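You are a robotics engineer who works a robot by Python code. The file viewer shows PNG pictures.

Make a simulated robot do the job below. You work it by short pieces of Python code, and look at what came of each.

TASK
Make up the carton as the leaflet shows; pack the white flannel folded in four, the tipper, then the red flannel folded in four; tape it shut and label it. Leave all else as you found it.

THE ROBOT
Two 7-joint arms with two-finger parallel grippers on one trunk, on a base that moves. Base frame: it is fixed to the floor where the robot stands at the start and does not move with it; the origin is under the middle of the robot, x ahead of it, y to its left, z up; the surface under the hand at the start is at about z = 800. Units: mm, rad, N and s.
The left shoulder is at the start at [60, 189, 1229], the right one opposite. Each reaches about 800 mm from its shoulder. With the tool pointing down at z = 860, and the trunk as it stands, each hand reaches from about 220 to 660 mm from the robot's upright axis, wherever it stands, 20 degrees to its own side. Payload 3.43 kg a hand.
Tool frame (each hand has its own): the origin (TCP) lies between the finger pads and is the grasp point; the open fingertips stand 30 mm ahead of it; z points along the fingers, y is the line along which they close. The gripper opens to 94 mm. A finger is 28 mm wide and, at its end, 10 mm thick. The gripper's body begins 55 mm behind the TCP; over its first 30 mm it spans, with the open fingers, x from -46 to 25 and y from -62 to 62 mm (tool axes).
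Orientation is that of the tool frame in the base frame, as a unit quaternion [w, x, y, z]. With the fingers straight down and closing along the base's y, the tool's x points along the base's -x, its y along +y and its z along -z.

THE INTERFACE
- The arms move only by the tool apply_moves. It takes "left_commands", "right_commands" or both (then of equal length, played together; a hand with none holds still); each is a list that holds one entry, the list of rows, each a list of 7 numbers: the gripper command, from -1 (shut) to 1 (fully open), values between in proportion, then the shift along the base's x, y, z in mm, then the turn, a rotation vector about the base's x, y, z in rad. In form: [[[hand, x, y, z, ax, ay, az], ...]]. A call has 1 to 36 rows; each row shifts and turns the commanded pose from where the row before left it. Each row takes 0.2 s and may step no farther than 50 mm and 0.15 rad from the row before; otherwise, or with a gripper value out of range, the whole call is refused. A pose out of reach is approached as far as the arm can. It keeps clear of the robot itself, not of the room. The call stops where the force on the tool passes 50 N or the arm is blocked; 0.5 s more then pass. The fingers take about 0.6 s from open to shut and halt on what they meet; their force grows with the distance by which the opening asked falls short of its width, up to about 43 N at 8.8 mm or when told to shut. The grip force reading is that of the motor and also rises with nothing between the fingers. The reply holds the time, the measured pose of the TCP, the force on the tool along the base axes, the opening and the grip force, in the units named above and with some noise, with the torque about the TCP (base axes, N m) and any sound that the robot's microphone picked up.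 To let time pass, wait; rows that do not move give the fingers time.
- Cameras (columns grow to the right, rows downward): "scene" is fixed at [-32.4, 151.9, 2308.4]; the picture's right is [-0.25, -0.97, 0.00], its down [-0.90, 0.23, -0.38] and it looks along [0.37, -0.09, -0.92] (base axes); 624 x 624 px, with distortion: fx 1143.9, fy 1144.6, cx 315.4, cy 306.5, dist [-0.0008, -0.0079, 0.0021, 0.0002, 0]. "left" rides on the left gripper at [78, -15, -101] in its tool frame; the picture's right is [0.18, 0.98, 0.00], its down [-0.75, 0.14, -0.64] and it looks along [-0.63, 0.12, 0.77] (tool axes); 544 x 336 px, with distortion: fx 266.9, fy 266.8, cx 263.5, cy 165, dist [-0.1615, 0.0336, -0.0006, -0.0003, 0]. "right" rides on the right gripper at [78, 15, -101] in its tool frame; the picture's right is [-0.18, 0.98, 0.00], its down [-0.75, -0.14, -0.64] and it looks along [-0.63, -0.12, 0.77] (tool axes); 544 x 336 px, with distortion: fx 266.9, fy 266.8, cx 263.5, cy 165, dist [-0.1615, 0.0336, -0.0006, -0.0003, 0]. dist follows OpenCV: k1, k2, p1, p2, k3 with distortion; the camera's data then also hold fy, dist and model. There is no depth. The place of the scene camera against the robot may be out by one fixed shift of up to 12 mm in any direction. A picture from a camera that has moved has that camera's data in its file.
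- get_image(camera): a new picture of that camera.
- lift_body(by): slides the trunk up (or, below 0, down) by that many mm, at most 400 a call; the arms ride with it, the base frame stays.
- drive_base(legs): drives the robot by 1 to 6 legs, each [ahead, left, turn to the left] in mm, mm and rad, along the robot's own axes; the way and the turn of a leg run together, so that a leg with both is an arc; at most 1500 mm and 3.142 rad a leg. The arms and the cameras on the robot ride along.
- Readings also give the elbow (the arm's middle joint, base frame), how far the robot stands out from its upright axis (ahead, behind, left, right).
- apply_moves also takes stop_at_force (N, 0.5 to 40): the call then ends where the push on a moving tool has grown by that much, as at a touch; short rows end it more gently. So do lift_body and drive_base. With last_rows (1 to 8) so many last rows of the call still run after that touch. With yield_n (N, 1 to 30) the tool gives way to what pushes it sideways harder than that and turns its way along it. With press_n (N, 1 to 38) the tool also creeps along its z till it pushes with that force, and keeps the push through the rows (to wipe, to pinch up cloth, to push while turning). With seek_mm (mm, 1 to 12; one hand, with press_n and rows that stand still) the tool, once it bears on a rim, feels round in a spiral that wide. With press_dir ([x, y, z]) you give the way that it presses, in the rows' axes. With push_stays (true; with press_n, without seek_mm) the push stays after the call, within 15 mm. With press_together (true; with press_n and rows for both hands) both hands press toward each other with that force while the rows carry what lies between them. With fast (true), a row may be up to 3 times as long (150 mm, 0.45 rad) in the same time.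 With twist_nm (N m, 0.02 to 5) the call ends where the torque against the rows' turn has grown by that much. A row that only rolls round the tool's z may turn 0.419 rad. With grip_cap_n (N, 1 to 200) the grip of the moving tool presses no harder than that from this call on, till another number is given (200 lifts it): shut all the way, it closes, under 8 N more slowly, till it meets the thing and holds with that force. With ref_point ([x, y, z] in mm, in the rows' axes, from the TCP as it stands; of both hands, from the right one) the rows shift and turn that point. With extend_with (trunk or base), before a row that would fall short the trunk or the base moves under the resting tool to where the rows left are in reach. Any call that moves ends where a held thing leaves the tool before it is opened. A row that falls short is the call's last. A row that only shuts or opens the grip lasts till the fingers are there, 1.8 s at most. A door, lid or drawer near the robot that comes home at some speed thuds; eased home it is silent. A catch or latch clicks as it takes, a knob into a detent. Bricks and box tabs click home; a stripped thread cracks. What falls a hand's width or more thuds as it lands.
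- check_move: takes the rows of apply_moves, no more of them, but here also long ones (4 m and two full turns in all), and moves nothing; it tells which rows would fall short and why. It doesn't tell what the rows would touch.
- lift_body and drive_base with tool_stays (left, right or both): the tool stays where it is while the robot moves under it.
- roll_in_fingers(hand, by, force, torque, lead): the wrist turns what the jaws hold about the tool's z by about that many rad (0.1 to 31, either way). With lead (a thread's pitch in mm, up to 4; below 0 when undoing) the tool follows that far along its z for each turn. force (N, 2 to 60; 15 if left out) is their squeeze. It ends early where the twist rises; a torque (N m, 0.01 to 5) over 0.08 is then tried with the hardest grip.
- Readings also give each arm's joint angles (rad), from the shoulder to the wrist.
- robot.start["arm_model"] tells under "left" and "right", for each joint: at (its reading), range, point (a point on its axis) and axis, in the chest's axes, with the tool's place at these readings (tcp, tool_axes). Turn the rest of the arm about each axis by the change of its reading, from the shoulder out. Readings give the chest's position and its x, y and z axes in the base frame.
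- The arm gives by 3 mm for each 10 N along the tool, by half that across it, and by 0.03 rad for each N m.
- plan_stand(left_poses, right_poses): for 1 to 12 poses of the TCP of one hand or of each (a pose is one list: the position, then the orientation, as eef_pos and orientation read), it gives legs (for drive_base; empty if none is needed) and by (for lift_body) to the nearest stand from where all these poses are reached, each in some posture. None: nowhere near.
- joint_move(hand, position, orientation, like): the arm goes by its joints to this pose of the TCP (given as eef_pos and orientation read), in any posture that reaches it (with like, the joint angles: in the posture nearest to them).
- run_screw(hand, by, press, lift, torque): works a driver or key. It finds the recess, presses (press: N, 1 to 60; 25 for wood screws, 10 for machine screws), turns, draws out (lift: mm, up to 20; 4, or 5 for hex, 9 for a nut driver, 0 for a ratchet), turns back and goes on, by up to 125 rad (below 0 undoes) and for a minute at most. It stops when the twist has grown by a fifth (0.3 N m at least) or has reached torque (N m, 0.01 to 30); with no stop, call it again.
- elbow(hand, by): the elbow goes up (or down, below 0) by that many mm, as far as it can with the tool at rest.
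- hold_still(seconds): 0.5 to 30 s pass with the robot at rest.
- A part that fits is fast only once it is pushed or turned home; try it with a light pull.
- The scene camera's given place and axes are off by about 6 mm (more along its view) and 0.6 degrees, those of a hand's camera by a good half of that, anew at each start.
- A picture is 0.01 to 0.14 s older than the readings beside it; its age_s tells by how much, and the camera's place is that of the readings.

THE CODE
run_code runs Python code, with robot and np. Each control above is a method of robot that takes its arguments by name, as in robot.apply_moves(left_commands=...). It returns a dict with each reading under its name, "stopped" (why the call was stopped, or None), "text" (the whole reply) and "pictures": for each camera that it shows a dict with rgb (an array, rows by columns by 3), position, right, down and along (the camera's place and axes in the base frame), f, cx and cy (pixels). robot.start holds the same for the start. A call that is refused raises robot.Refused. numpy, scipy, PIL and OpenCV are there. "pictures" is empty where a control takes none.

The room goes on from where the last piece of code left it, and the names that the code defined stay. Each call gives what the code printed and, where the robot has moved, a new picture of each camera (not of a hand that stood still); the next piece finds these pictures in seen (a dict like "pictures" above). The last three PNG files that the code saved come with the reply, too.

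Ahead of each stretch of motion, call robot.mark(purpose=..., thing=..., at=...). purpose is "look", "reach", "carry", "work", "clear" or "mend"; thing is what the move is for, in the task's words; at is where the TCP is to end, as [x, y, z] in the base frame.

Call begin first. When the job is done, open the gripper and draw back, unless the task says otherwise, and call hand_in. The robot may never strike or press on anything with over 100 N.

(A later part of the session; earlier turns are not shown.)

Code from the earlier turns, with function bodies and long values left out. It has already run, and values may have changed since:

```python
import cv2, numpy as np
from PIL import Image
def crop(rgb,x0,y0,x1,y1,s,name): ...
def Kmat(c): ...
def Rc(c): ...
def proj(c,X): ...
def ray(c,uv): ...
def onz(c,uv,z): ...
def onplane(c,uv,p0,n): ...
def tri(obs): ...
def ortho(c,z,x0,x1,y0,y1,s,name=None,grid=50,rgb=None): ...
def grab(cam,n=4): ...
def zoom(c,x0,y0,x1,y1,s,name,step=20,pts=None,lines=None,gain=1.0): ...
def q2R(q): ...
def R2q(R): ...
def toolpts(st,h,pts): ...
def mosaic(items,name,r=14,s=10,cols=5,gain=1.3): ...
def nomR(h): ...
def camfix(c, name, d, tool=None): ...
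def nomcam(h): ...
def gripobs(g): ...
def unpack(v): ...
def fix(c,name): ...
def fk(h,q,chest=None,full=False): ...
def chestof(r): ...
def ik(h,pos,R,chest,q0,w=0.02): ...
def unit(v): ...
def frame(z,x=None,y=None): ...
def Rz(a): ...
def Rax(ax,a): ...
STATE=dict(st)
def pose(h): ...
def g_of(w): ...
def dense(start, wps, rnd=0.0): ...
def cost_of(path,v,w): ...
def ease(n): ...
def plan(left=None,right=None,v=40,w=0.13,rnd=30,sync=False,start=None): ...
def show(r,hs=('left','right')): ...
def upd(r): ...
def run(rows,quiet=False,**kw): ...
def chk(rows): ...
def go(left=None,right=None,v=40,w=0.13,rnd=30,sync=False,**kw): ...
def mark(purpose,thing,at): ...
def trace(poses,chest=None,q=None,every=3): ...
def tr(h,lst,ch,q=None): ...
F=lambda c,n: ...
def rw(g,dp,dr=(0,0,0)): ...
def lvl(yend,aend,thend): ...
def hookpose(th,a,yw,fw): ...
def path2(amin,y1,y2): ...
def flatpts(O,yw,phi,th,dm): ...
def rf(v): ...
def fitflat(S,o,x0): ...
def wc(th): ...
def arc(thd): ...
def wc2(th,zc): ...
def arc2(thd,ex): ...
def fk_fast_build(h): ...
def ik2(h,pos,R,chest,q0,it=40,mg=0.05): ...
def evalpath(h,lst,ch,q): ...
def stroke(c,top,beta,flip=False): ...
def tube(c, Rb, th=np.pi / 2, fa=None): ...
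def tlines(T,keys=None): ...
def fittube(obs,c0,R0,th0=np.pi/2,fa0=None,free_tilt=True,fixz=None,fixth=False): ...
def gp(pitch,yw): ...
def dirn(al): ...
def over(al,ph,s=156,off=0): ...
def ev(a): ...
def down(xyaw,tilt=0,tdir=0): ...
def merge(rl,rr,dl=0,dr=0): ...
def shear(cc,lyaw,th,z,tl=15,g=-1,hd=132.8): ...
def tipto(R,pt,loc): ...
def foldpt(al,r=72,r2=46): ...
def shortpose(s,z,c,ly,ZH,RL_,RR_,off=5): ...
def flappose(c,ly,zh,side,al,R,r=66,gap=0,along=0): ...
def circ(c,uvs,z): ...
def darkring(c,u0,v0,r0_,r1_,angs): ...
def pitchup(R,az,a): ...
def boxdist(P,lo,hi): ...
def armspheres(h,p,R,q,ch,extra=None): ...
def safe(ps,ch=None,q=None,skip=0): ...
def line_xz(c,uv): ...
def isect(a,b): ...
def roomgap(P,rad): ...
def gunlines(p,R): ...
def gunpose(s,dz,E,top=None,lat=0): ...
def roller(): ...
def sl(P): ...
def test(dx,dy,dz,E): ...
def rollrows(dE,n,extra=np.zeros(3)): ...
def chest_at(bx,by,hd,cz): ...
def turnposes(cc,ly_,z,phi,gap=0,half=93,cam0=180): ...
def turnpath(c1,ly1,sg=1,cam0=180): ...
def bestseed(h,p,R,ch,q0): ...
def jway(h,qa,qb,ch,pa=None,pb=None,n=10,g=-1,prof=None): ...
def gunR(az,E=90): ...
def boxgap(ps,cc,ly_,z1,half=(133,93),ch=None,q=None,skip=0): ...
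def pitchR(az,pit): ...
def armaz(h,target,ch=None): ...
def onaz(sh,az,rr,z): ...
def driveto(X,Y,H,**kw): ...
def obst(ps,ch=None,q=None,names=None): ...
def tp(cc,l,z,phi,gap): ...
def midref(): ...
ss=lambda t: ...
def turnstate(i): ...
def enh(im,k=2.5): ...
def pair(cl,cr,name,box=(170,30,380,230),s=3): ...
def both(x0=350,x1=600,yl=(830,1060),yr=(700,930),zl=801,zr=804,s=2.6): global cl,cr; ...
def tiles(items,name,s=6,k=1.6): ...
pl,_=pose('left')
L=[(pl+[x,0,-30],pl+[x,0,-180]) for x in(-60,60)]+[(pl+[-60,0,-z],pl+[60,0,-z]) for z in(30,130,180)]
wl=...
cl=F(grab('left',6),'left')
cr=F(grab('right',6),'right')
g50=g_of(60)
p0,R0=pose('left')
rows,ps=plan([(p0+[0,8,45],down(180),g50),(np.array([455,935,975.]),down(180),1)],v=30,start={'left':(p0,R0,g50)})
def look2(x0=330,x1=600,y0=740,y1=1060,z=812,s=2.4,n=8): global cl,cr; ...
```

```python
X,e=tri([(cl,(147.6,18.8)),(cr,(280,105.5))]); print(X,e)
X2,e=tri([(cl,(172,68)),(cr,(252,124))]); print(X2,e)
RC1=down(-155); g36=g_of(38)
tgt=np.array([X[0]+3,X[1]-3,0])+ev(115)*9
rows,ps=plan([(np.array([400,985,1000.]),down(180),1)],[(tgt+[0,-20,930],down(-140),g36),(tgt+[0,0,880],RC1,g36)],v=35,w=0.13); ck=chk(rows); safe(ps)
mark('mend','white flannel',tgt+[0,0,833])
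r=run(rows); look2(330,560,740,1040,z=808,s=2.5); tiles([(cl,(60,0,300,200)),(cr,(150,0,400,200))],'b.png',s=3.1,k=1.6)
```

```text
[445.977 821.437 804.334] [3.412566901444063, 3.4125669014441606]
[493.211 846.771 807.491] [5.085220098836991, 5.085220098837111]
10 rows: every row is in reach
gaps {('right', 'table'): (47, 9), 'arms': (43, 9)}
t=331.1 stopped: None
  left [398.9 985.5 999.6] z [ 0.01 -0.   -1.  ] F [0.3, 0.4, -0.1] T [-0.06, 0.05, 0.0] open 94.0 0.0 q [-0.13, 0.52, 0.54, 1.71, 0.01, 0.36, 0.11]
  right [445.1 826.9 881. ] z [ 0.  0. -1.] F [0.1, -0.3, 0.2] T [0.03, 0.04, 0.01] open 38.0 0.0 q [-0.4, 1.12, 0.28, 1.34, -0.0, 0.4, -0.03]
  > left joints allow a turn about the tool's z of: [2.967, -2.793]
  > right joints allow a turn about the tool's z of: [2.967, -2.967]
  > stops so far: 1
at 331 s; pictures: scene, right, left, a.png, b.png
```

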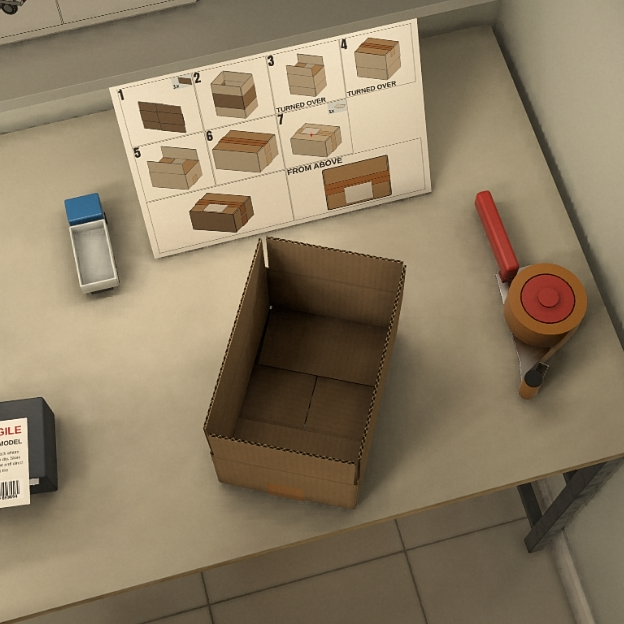

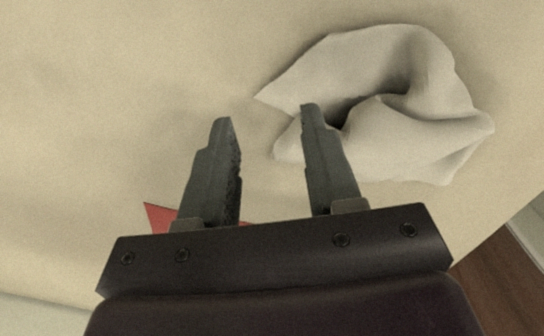

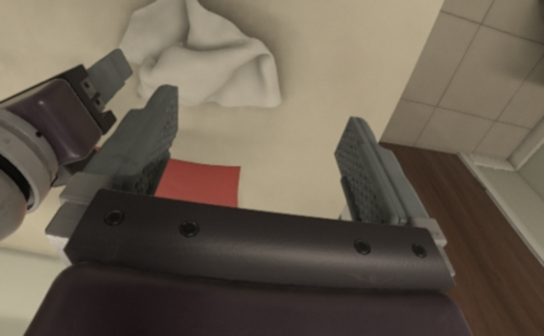

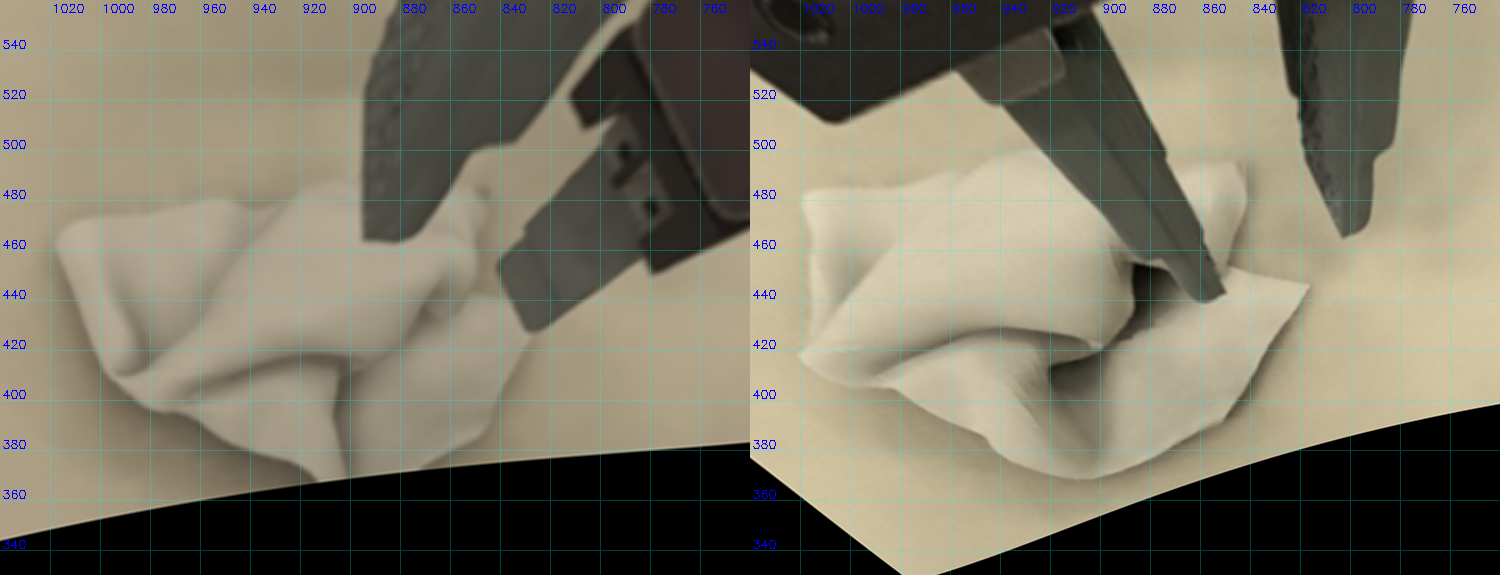

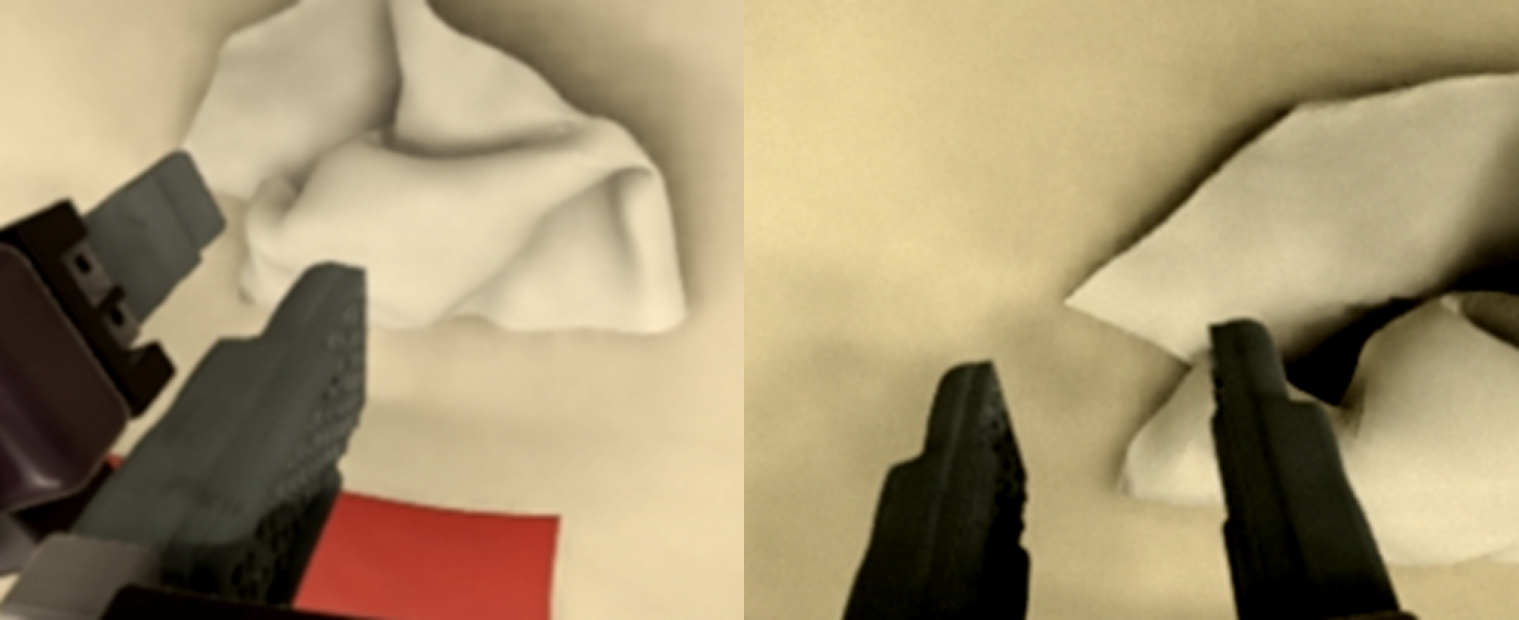

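```python
RP=down(-155,2.5,115)
r=go([(np.array([385,1110,1020.]),down(180),1)],[(tipto(RP,[441,827,808],[0,0,30]),RP,g36)],v=30,quiet=True)
r=run({'right':[rw(g36,[0,0,0])]*6},press_n=8,quiet=True)
r=run({'right':[rw(-1,[0,0,0])]*3},press_n=8)
c_a=F(grab('right',4),'right'); pr,_=pose('right')
r=go(right=[(pr+[0,0,40],RP,-1),(np.array([410,850,960.]),down(-150),-1)],v=28)
cl=F(grab('left',4),'left'); cr=F(grab('right',4),'right'); tiles([(c_a,(170,0,420,200)),(cr,(170,0,420,200))],'a.png',s=3,k=1.5)
```

```text
t=335.3 stopped: None
  right [442.5 826.4 834.7] z [-0.01  0.04 -1.  ] F [-0.4, 0.5, 8.1] T [0.07, 0.05, 0.02] open 1.5 43.3 q [-0.38, 1.26, 0.28, 1.23, 0.11, 0.37, -0.15]
  > right joints allow a turn about the tool's z of: [3.142, -2.793]
  > stops so far: 1
t=337.0 stopped: None
  right [409.4 849.7 956.3] z [-0. -0. -1.] F [0.1, -0.5, -0.1] T [0.1, 0.04, 0.0] open 1.5 42.9 q [-0.48, 0.85, 0.32, 1.55, 0.0, 0.42, -0.03]
  > right joints allow a turn about the tool's z of: [2.967, -2.967]
  > stops so far: 1
at 337 s; pictures: scene, right, left, a.png
```

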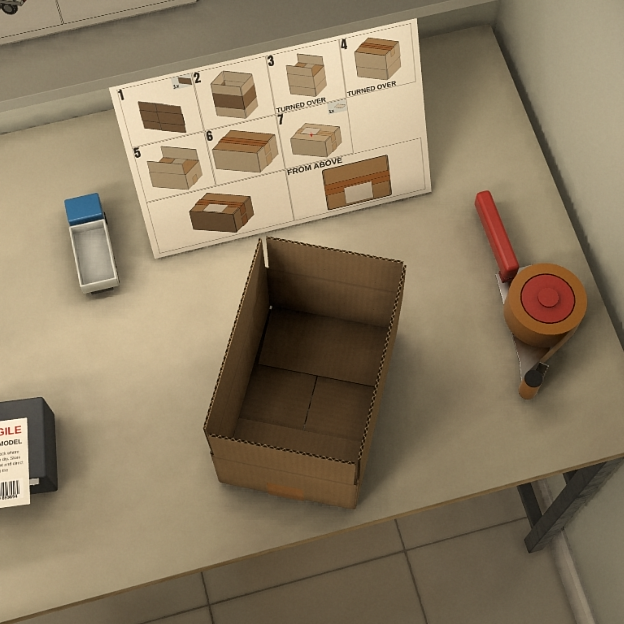

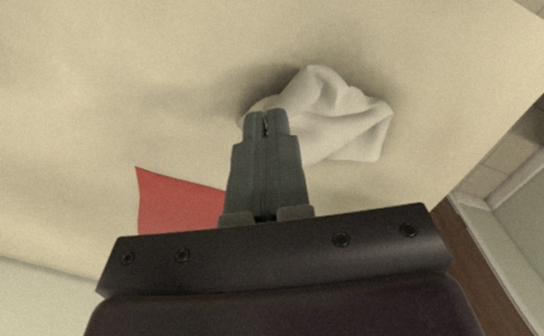

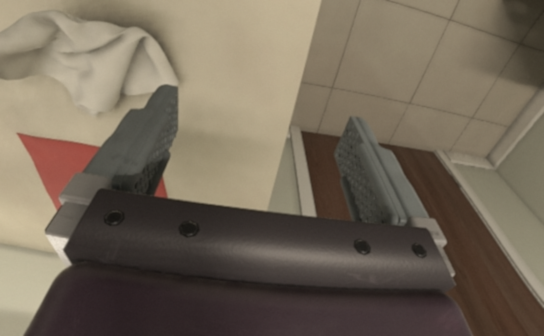

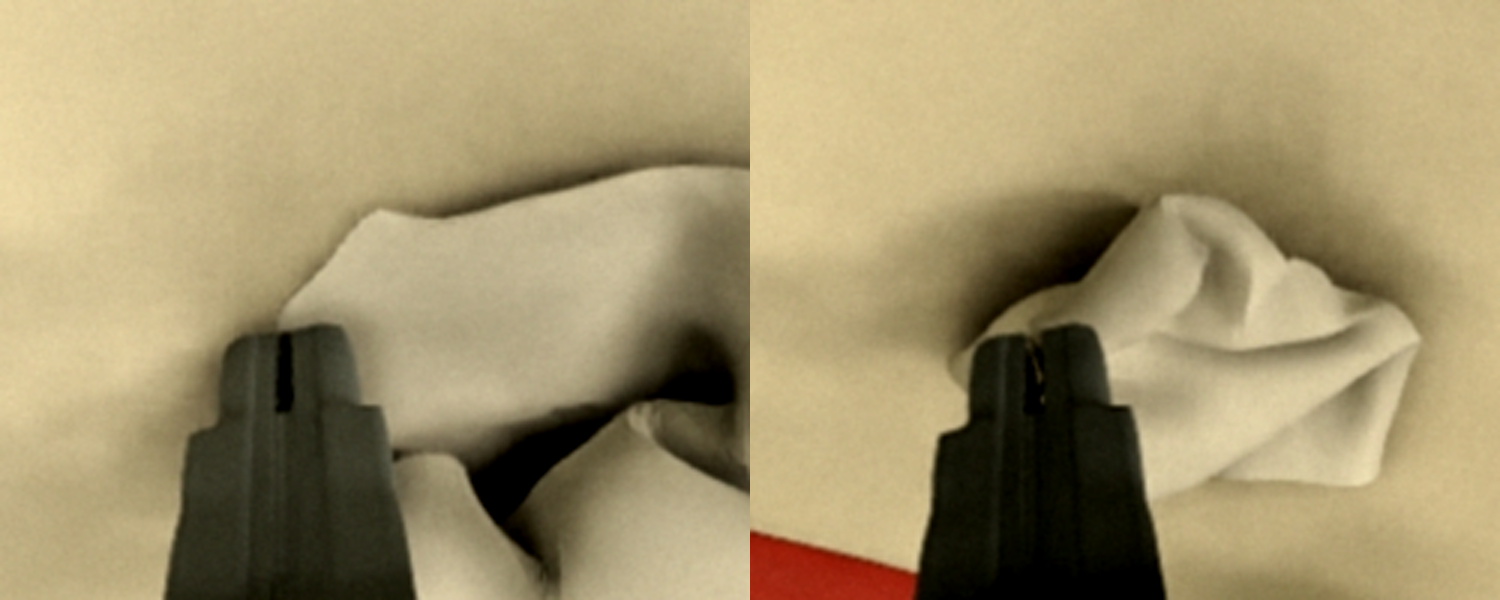

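```python
wr=[(np.array([420,860,1060.]),down(-150,5,20),-1),(np.array([430,870,1195.]),down(-150,22,25),-1)]
wl=[(np.array([400,1120,1030.]),down(90,28,-90),1)]
rows,ps=plan(wl,wr,v=35,w=0.13); ck=chk(rows); safe(ps)
if 'every row' in ck['text']:
    r=run(rows); cl=F(grab('left',6),'left'); cr=F(grab('right',6),'right'); pair(cl,cr,'b.png',(0,0,544,336),1.4)
```

```text
14 rows: every row is in reach
gaps {'arms': (109, 2)}
t=340.8 stopped: None
  left [ 399.5 1119.8 1030.3] z [ 0.   -0.47 -0.88] F [1.2, 1.2, -0.6] T [-0.19, 0.14, -0.07] open 94.0 0.0 q [0.47, 0.49, 0.73, 1.37, 0.58, 0.88, -2.49]
  right [ 430.2  870.2 1194.8] z [ 0.33  0.16 -0.93] F [0.1, -0.5, 0.1] T [0.09, 0.05, -0.01] open 1.5 43.1 q [-0.51, 0.27, 0.22, 1.82, -0.06, 0.46, 0.04]
  > left joints allow a turn about the tool's z of: [0.524, -5.585]
  > right joints allow a turn about the tool's z of: [2.967, -2.967]
  > stops so far: 1
at 342 s; pictures: scene, right, left, b.png
```

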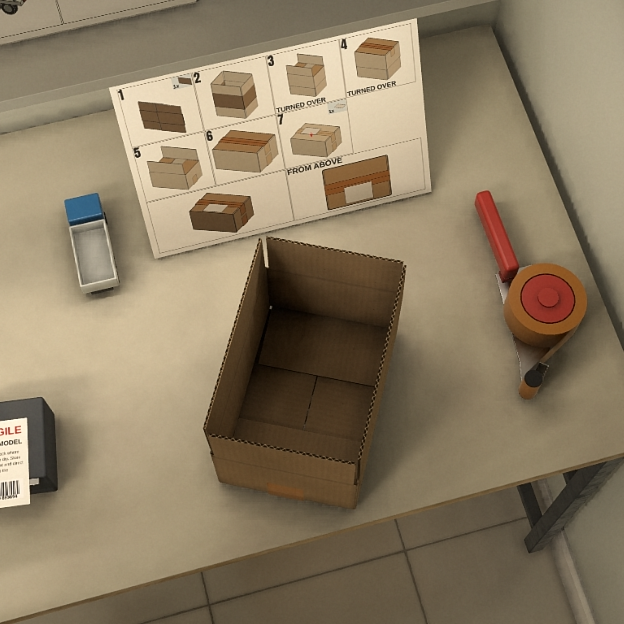

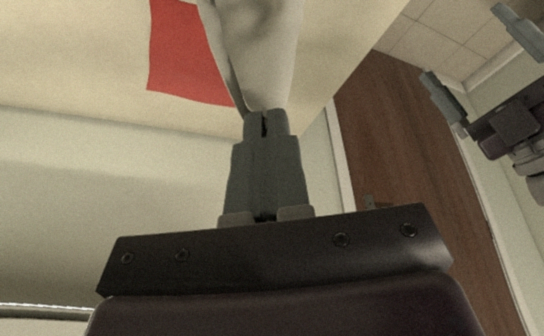

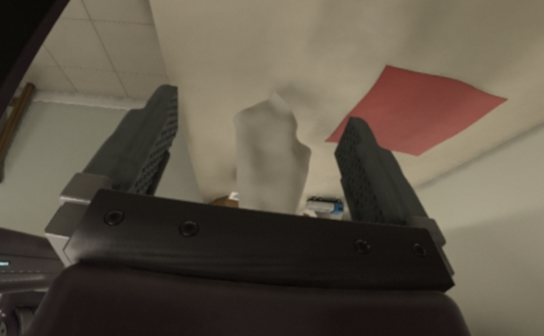

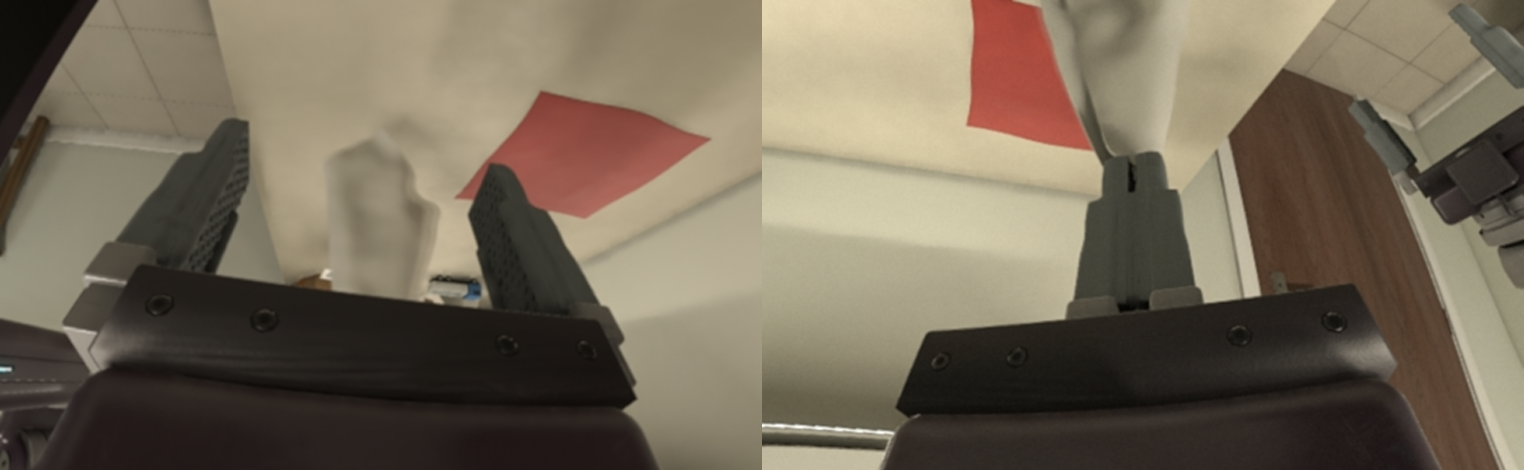

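```python
r=robot.hold_still(seconds=2); upd(r)
cl=F(grab('left',6),'left'); cr=F(grab('right',6),'right'); pr,Rr=pose('right'); tip=pr+Rr@[0,0,30]
L=[(tip+[-60,0,-z],tip+[60,0,-z]) for z in(150,225,325)]
zoom(cl,200,60,350,220,5,'a.png',lines=L,gain=0.7); tiles([(cr,(170,0,340,130))],'b.png',s=5,k=1.6)
```

```text
at 347 s; pictures: scene, a.png, b.png
```

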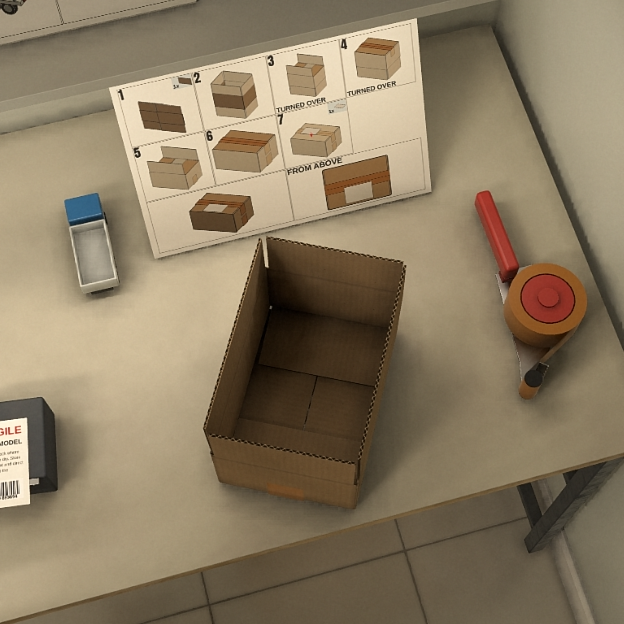

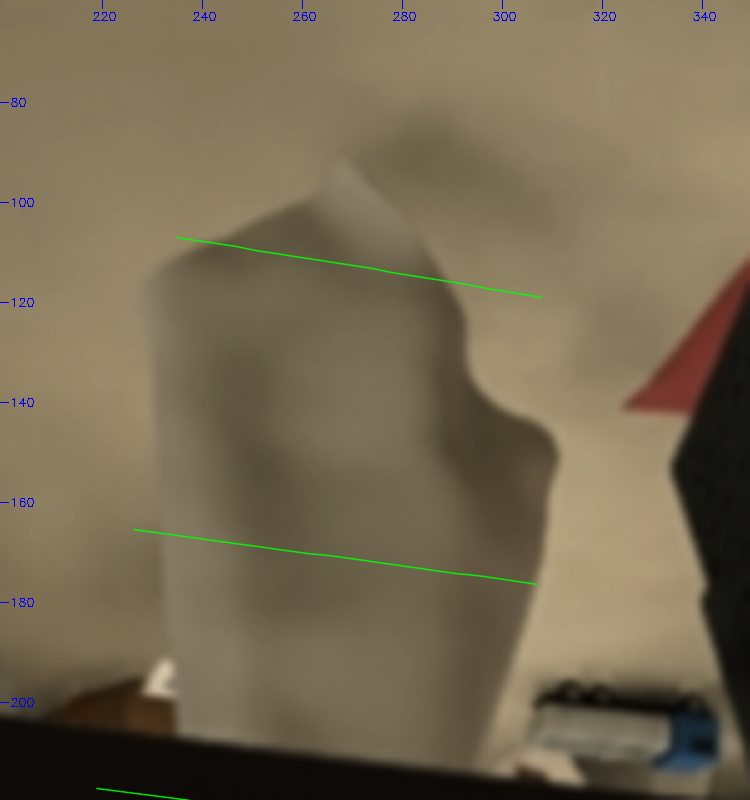

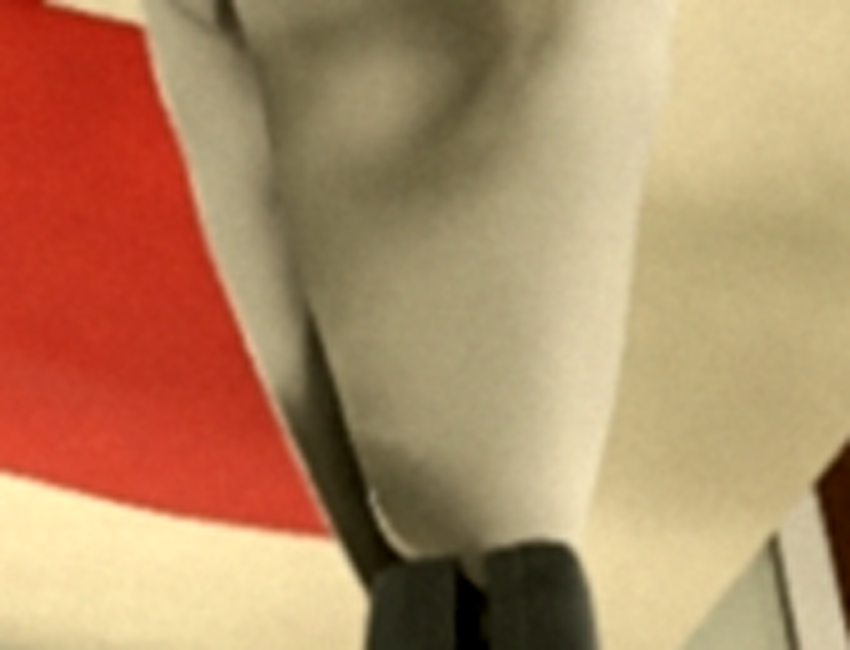

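```python
wr=[(np.array([425,900,1200.]),down(-70,20,25),-1),(np.array([425,940,1200.]),down(15,20,30),-1),(np.array([420,900,1150.]),down(15,14,25),-1),(np.array([410,760,990.]),down(15,0,0),-1),(np.array([400,620,850.]),down(15),-1)]
wl=[(np.array([400,1130,1030.]),down(90,28,-90),1),(np.array([400,1130,1030.]),down(90,28,-90),1),(np.array([400,1100,1030.]),down(90,20,-90),1),(np.array([400,1030,1010.]),down(90,8,-90),1),(np.array([400,950,990.]),down(90),1)]
rows,ps=plan(wl,wr,v=26,w=0.14,sync=True); print(len(rows['left'])); ck=chk(rows); safe(ps)
w_,Q_,_=evalpath('right',[p[:2] for p in ps['right']],chestof(STATE),np.array(STATE['right_joint angles'])); print(w_); print(Q_[::5].round(2))
```

```text
40
40 rows: right hand would fall short: row 32, 35 (row 32: joint 3, 7 at its end (1 is at the shoulder); short by 10.0 mm and 0.035 rad; another posture of the arm reaches the last pose; with extend_with the robot looks for a place from which the rows are in reach)
gaps {('right', 'table'): (17, 39), ('right', 'disp'): (53, 39), ('right', 'ik'): (-11, 33)}
11.444452171430704
[[-0.51  0.28  0.21  1.8  -0.06  0.47 -0.04]
 [-0.55  0.3   0.19  1.77 -0.07  0.51 -0.69]
 [-0.59  0.33  0.17  1.74 -0.1   0.55 -1.32]
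 [-0.62  0.37  0.15  1.71 -0.1   0.56 -1.99]
 [-0.65  0.41  0.13  1.66 -0.08  0.59 -2.67]
 [-0.49  0.49  0.24  1.76 -0.02  0.48 -2.88]
 [-0.33  0.94 -0.21  2.06 -0.11  0.33 -2.95]
 [-0.1   1.19 -0.21  2.06 -0.35  0.1  -2.95]]
at 347 s; pictures: scene
```

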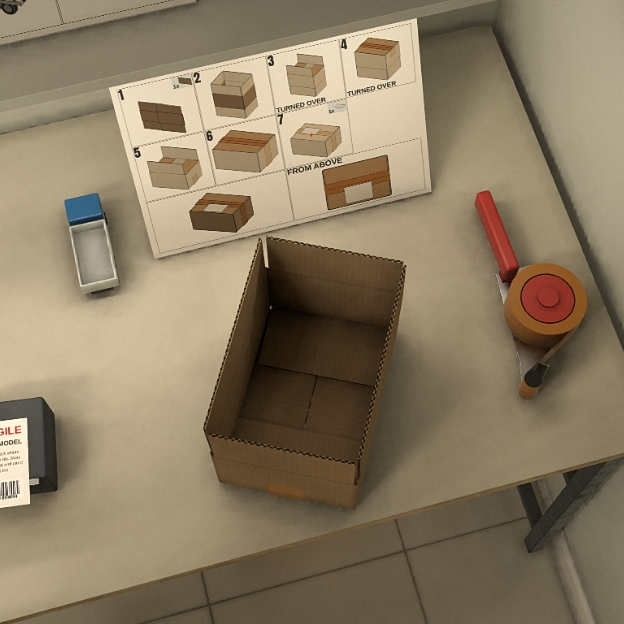

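```python
wr=[(np.array([425,900,1200.]),down(-70,20,25),-1),(np.array([430,940,1200.]),down(0,20,30),-1),(np.array([425,900,1150.]),down(0,14,25),-1),(np.array([410,760,990.]),down(-10,0,0),-1),(np.array([400,620,850.]),down(-25),-1)]
rows,ps=plan(wl,wr,v=28,w=0.145,sync=True); print(len(rows['left'])); ck=chk(rows); safe(ps)
if 'every row' in ck['text']:
    mark('mend','white flannel',[400,620,850])
    r=run(rows); look2(300,560,600,1000,z=808,s=2); tiles([(cl,(120,0,420,220)),(cr,(200,0,500,220))],'b.png',s=2.6,k=1.7)
```

```text
36
36 rows: every row is in reach
gaps {('right', 'table'): (17, 35), ('right', 'disp'): (51, 35)}
t=355.1 stopped: None
  left [400.4 950.  990.9] z [ 0.  0. -1.] F [0.5, 0.3, -0.1] T [-0.05, 0.08, 0.01] open 94.0 0.1 q [-0.22, 0.47, 0.72, 1.54, -0.01, 0.41, -1.35]
  right [399.7 619.2 849.4] z [-0.01  0.   -1.  ] F [0.0, -0.2, 0.0] T [0.05, 0.01, 0.05] open 1.5 43.0 q [0.1, 1.02, 0.5, 1.5, 0.03, 0.13, -2.82]
  > left joints allow a turn about the tool's z of: [1.571, -4.363]
  > right joints allow a turn about the tool's z of: [5.934, -0.175]
  > stops so far: 1
at 355 s; pictures: scene, right, left, a.png, b.png
```

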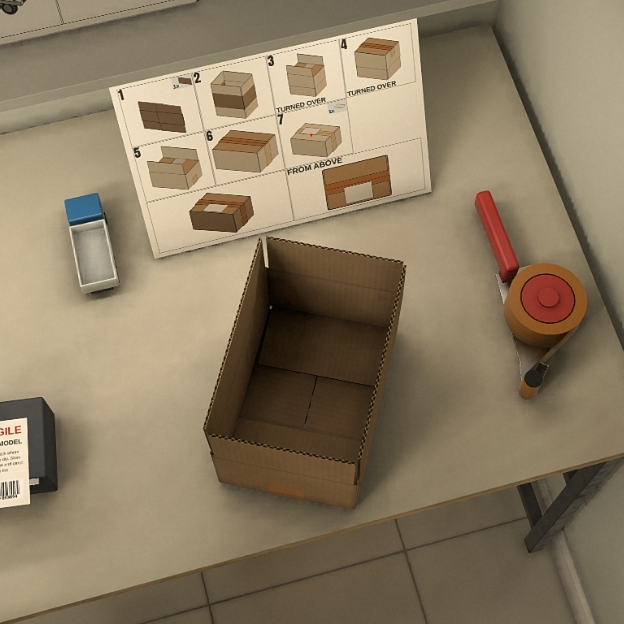

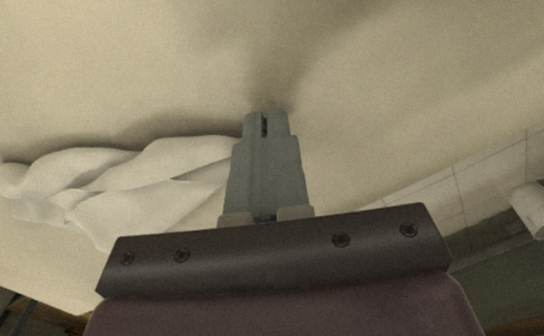

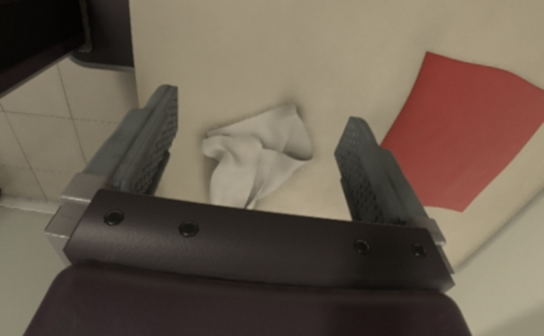

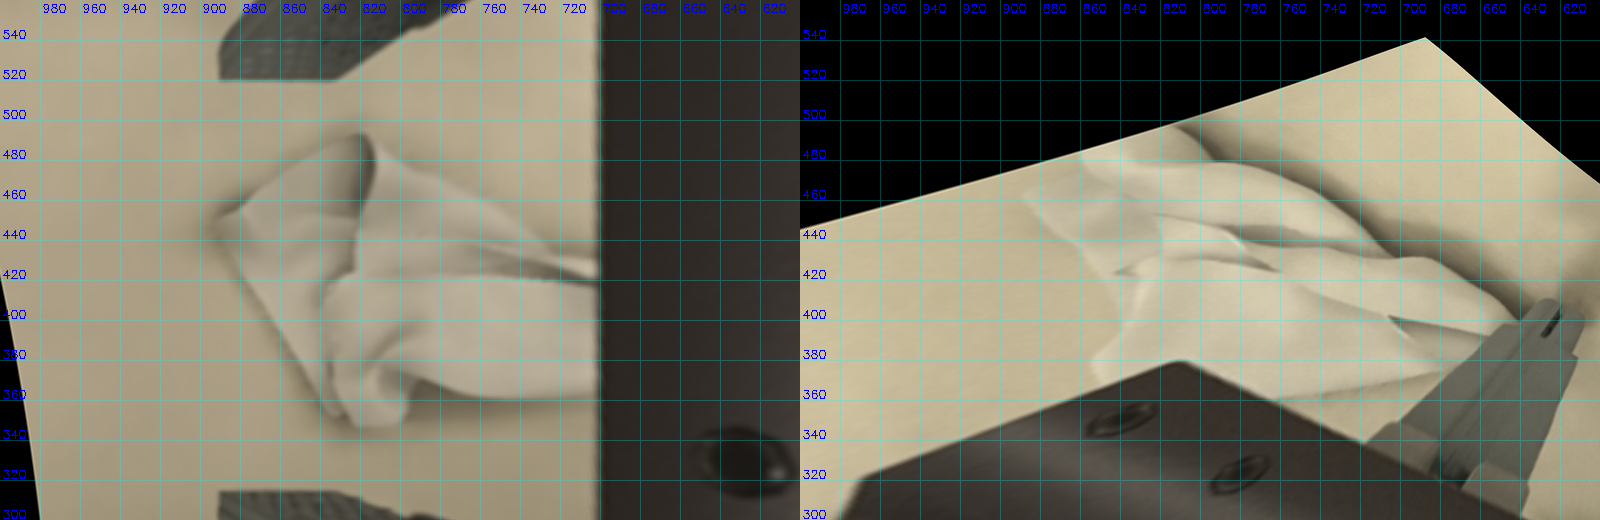

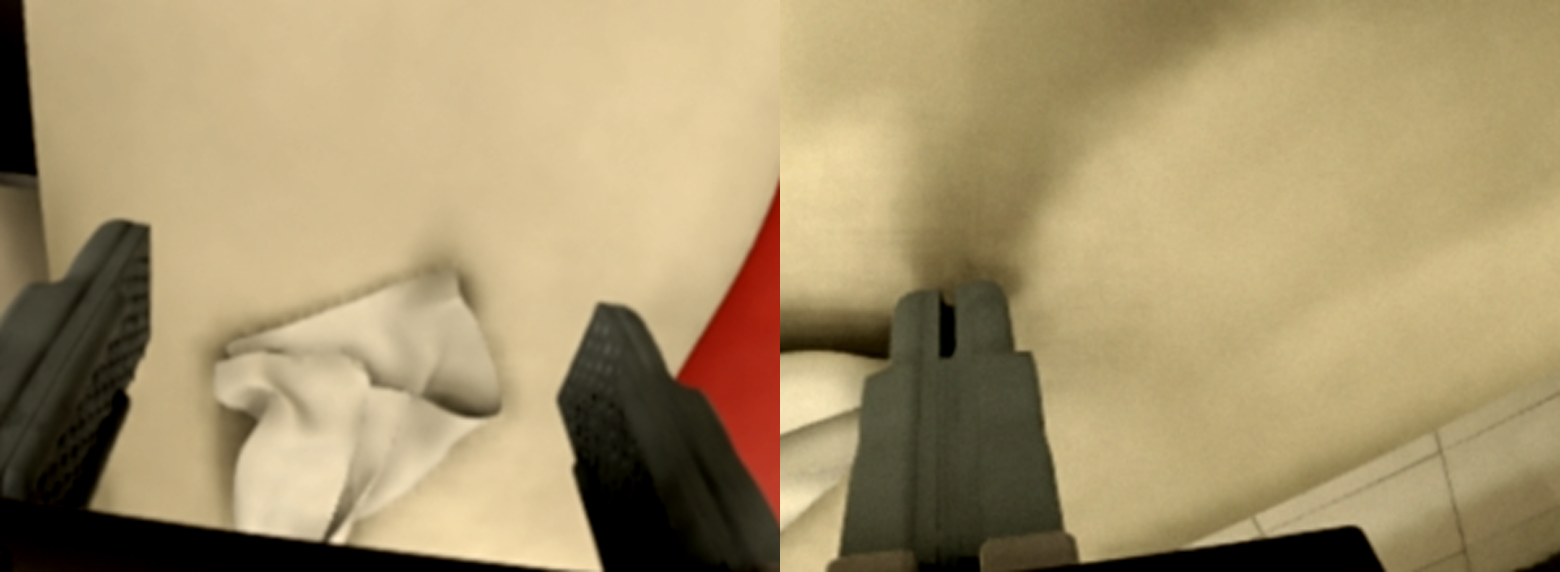

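```python
g50=g_of(60)
rows,ps=plan([(np.array([418,835,915.]),down(125),g50)],v=30,w=0.13); ck=chk(rows); safe(ps)
mark('mend','white flannel',[415,825,845])
r=run(rows); cl_prev=cl; look2(320,520,740,920,z=815,s=4,n=12); tiles([(cl,(110,0,430,210)),(cr,(0,100,240,310))],'b.png',s=2.8,k=2)
```

```text
6 rows: every row is in reach
gaps {('left', 'table'): (82, 5), 'arms': (70, 5)}
t=356.6 stopped: None
  left [417.4 834.  915.4] z [-0. -0. -1.] F [0.4, 0.2, -0.2] T [-0.05, 0.07, 0.0] open 60.0 0.0 q [-0.48, 0.83, 0.64, 1.22, 0.01, 0.45, -0.5]
  > left joints allow a turn about the tool's z of: [2.443, -3.491]
  > stops so far: 1
at 357 s; pictures: scene, left, a.png, b.png
```

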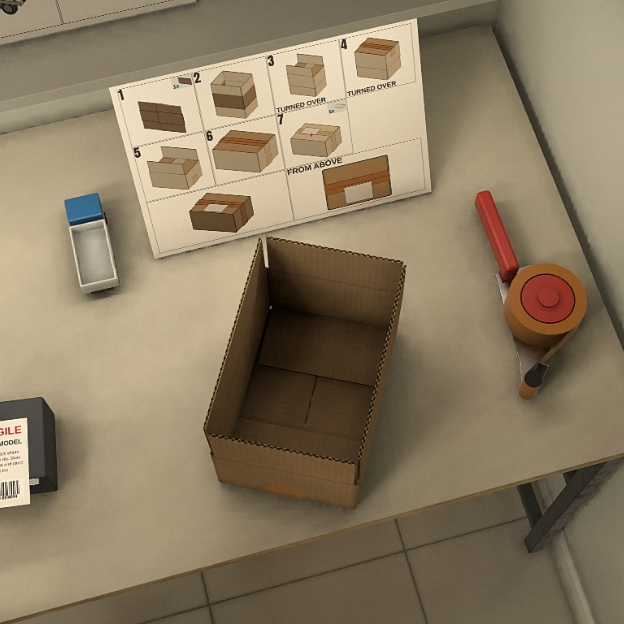

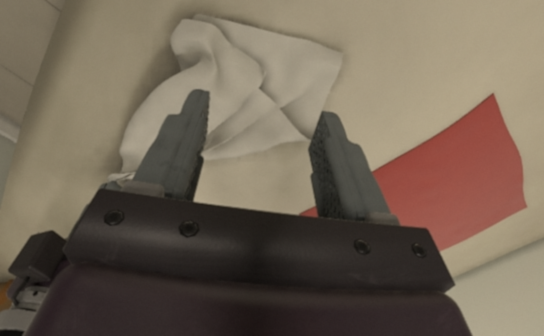

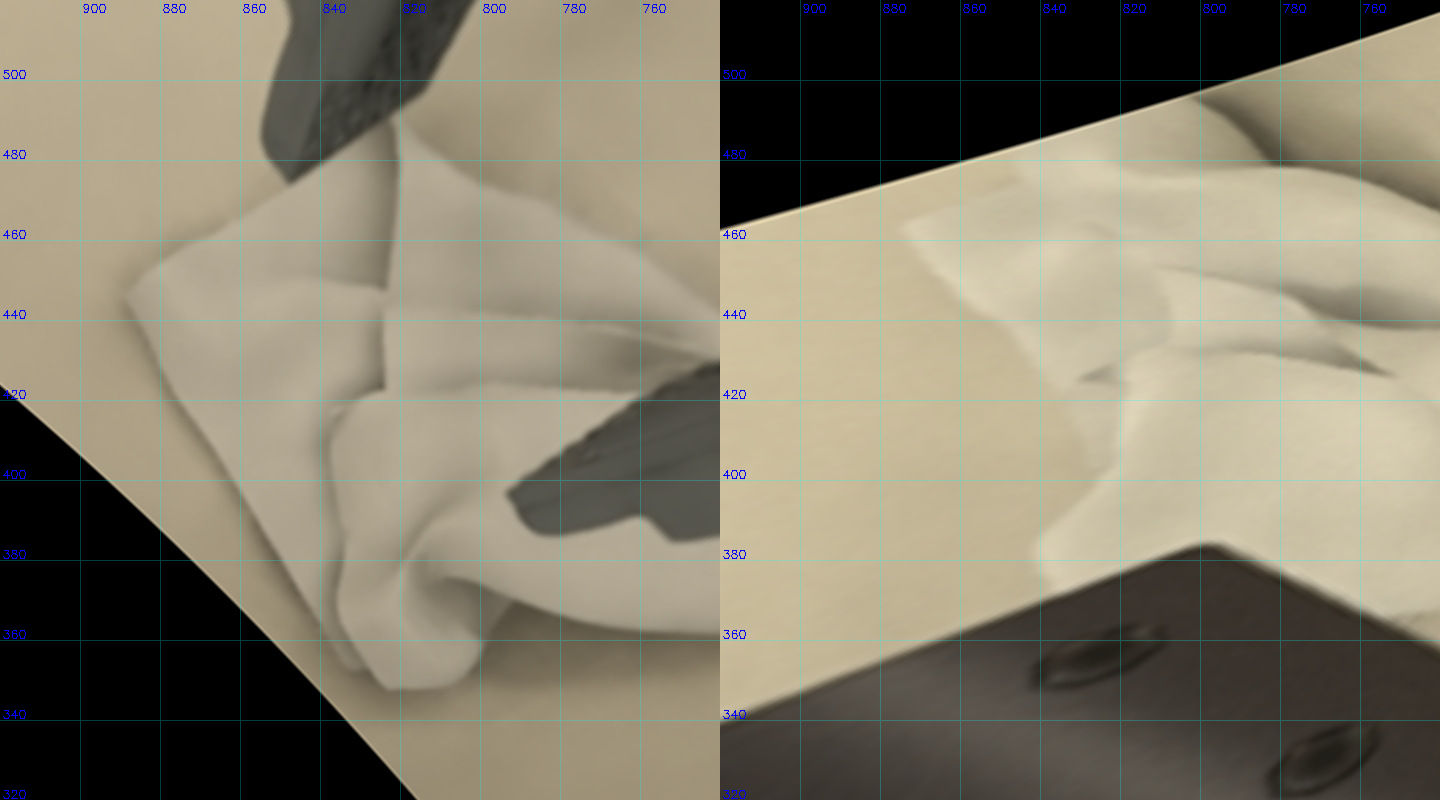

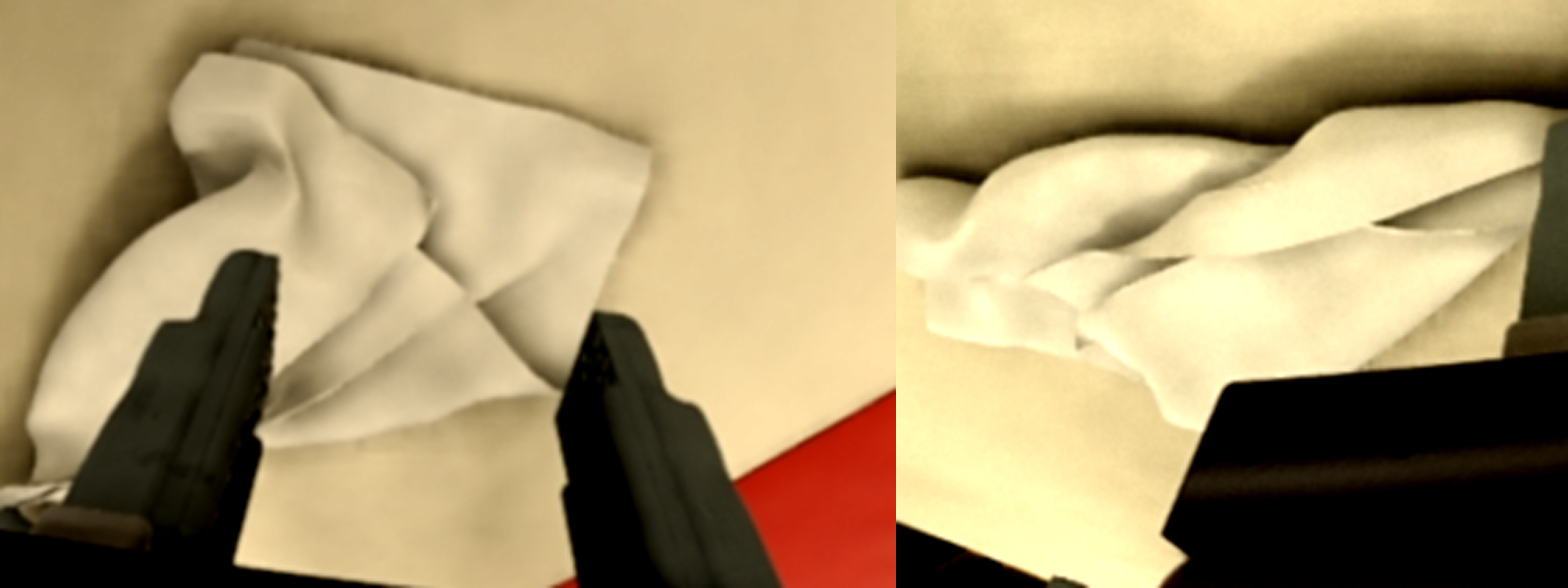

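```python
g42=g_of(44); RP=down(130)
r=go([(np.array([413,829,850.]),RP,g42)],v=25,quiet=True)
c_a=F(grab('left',6),'left')
r=run({'left':[rw(g42,[0,0,-4])]*5},stop_at_force=2)
c_b=F(grab('left',6),'left'); tiles([(c_a,(150,0,390,210)),(c_b,(150,0,390,210))],'a.png',s=3.2,k=2)
```

```text
t=359.9 stopped: stopped in row 5 (left hand): the force on the tool changed by as much as was asked; the commanded pose now lies on the row's line, as far along as the tool got
  left [413.1 828.9 830.4] z [ 0. -0. -1.] F [0.5, 0.7, 1.1] T [-0.09, 0.1, 0.01] open 43.0 0.1 q [-0.49, 1.1, 0.62, 1.04, -0.0, 0.37, -0.39]
  > left joints allow a turn about the tool's z of: [2.618, -3.316]
  > stops so far: 1
  > stopped in row 5 (left hand): the force on the tool changed by as much as was asked; the commanded pose now lies on the row's line, as far along as the tool got
at 360 s; pictures: scene, left, a.png
```

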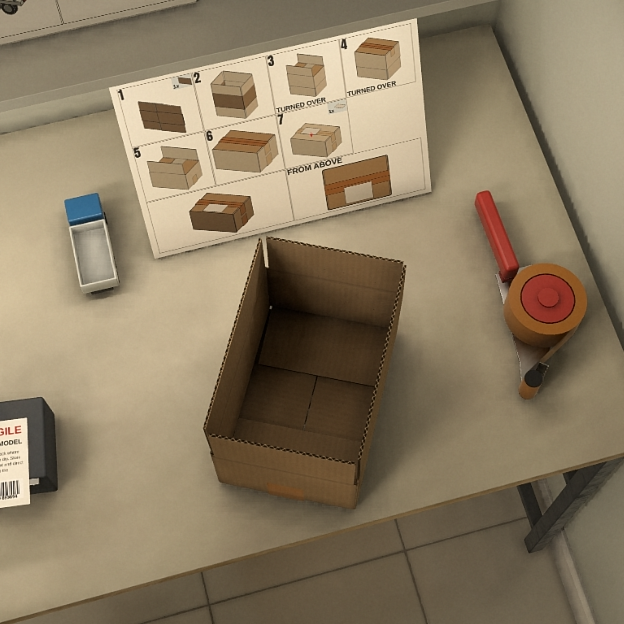

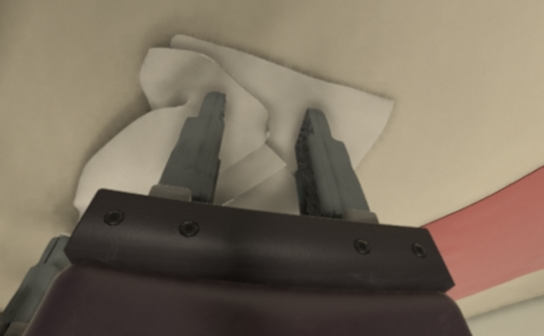

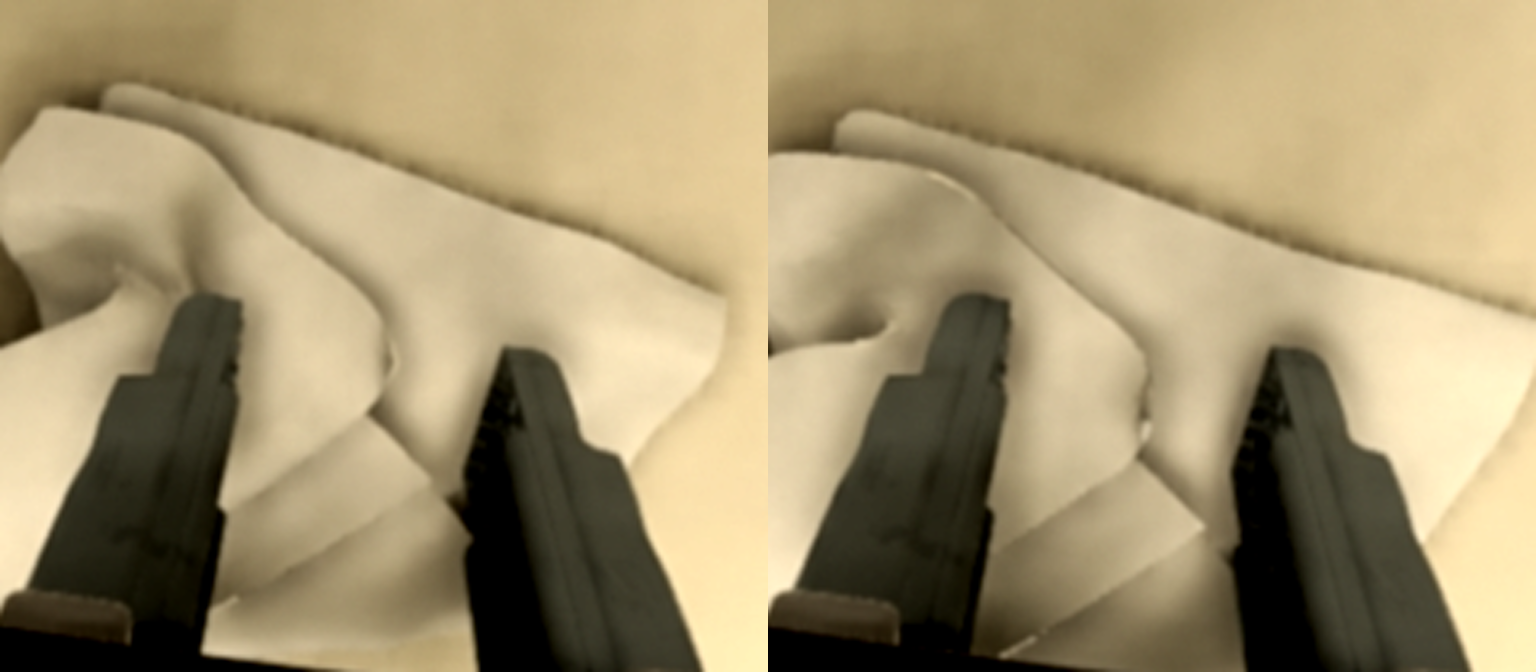

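```python
r=run({'left':[rw(g42,[-2,2.5,4.5]),rw(-1,[0,0,0]),rw(-1,[0,0,0])]})
c_a=F(grab('left',4),'left'); pl,_=pose('left')
r=go([(pl+[-8,5,30],RP,-1),(pl+[-45,10,70],RP,-1)],v=20)
cl=F(grab('left',4),'left'); cr=F(grab('right',4),'right'); tiles([(c_a,(150,0,390,210)),(cl,(150,0,390,210)),(cr,(0,100,240,310))],'a.png',s=2.2,k=1.8)
```

```text
t=360.9 stopped: None
  left [411.3 832.  834.5] z [ 0.  0. -1.] F [0.8, 0.4, -0.1] T [-0.07, 0.12, 0.01] open 0.5 43.7 q [-0.49, 1.08, 0.63, 1.06, -0.0, 0.37, -0.39]
  > left joints allow a turn about the tool's z of: [2.618, -3.316]
  > stops so far: 1
t=362.6 stopped: None
  left [366.3 841.5 904.9] z [ 0.  0. -1.] F [0.7, -0.1, -0.2] T [-0.05, 0.11, 0.0] open 0.5 42.6 q [-0.52, 0.73, 0.75, 1.36, -0.0, 0.29, -0.35]
  > left joints allow a turn about the tool's z of: [2.618, -3.316]
  > stops so far: 1
at 363 s; pictures: scene, left, a.png
```

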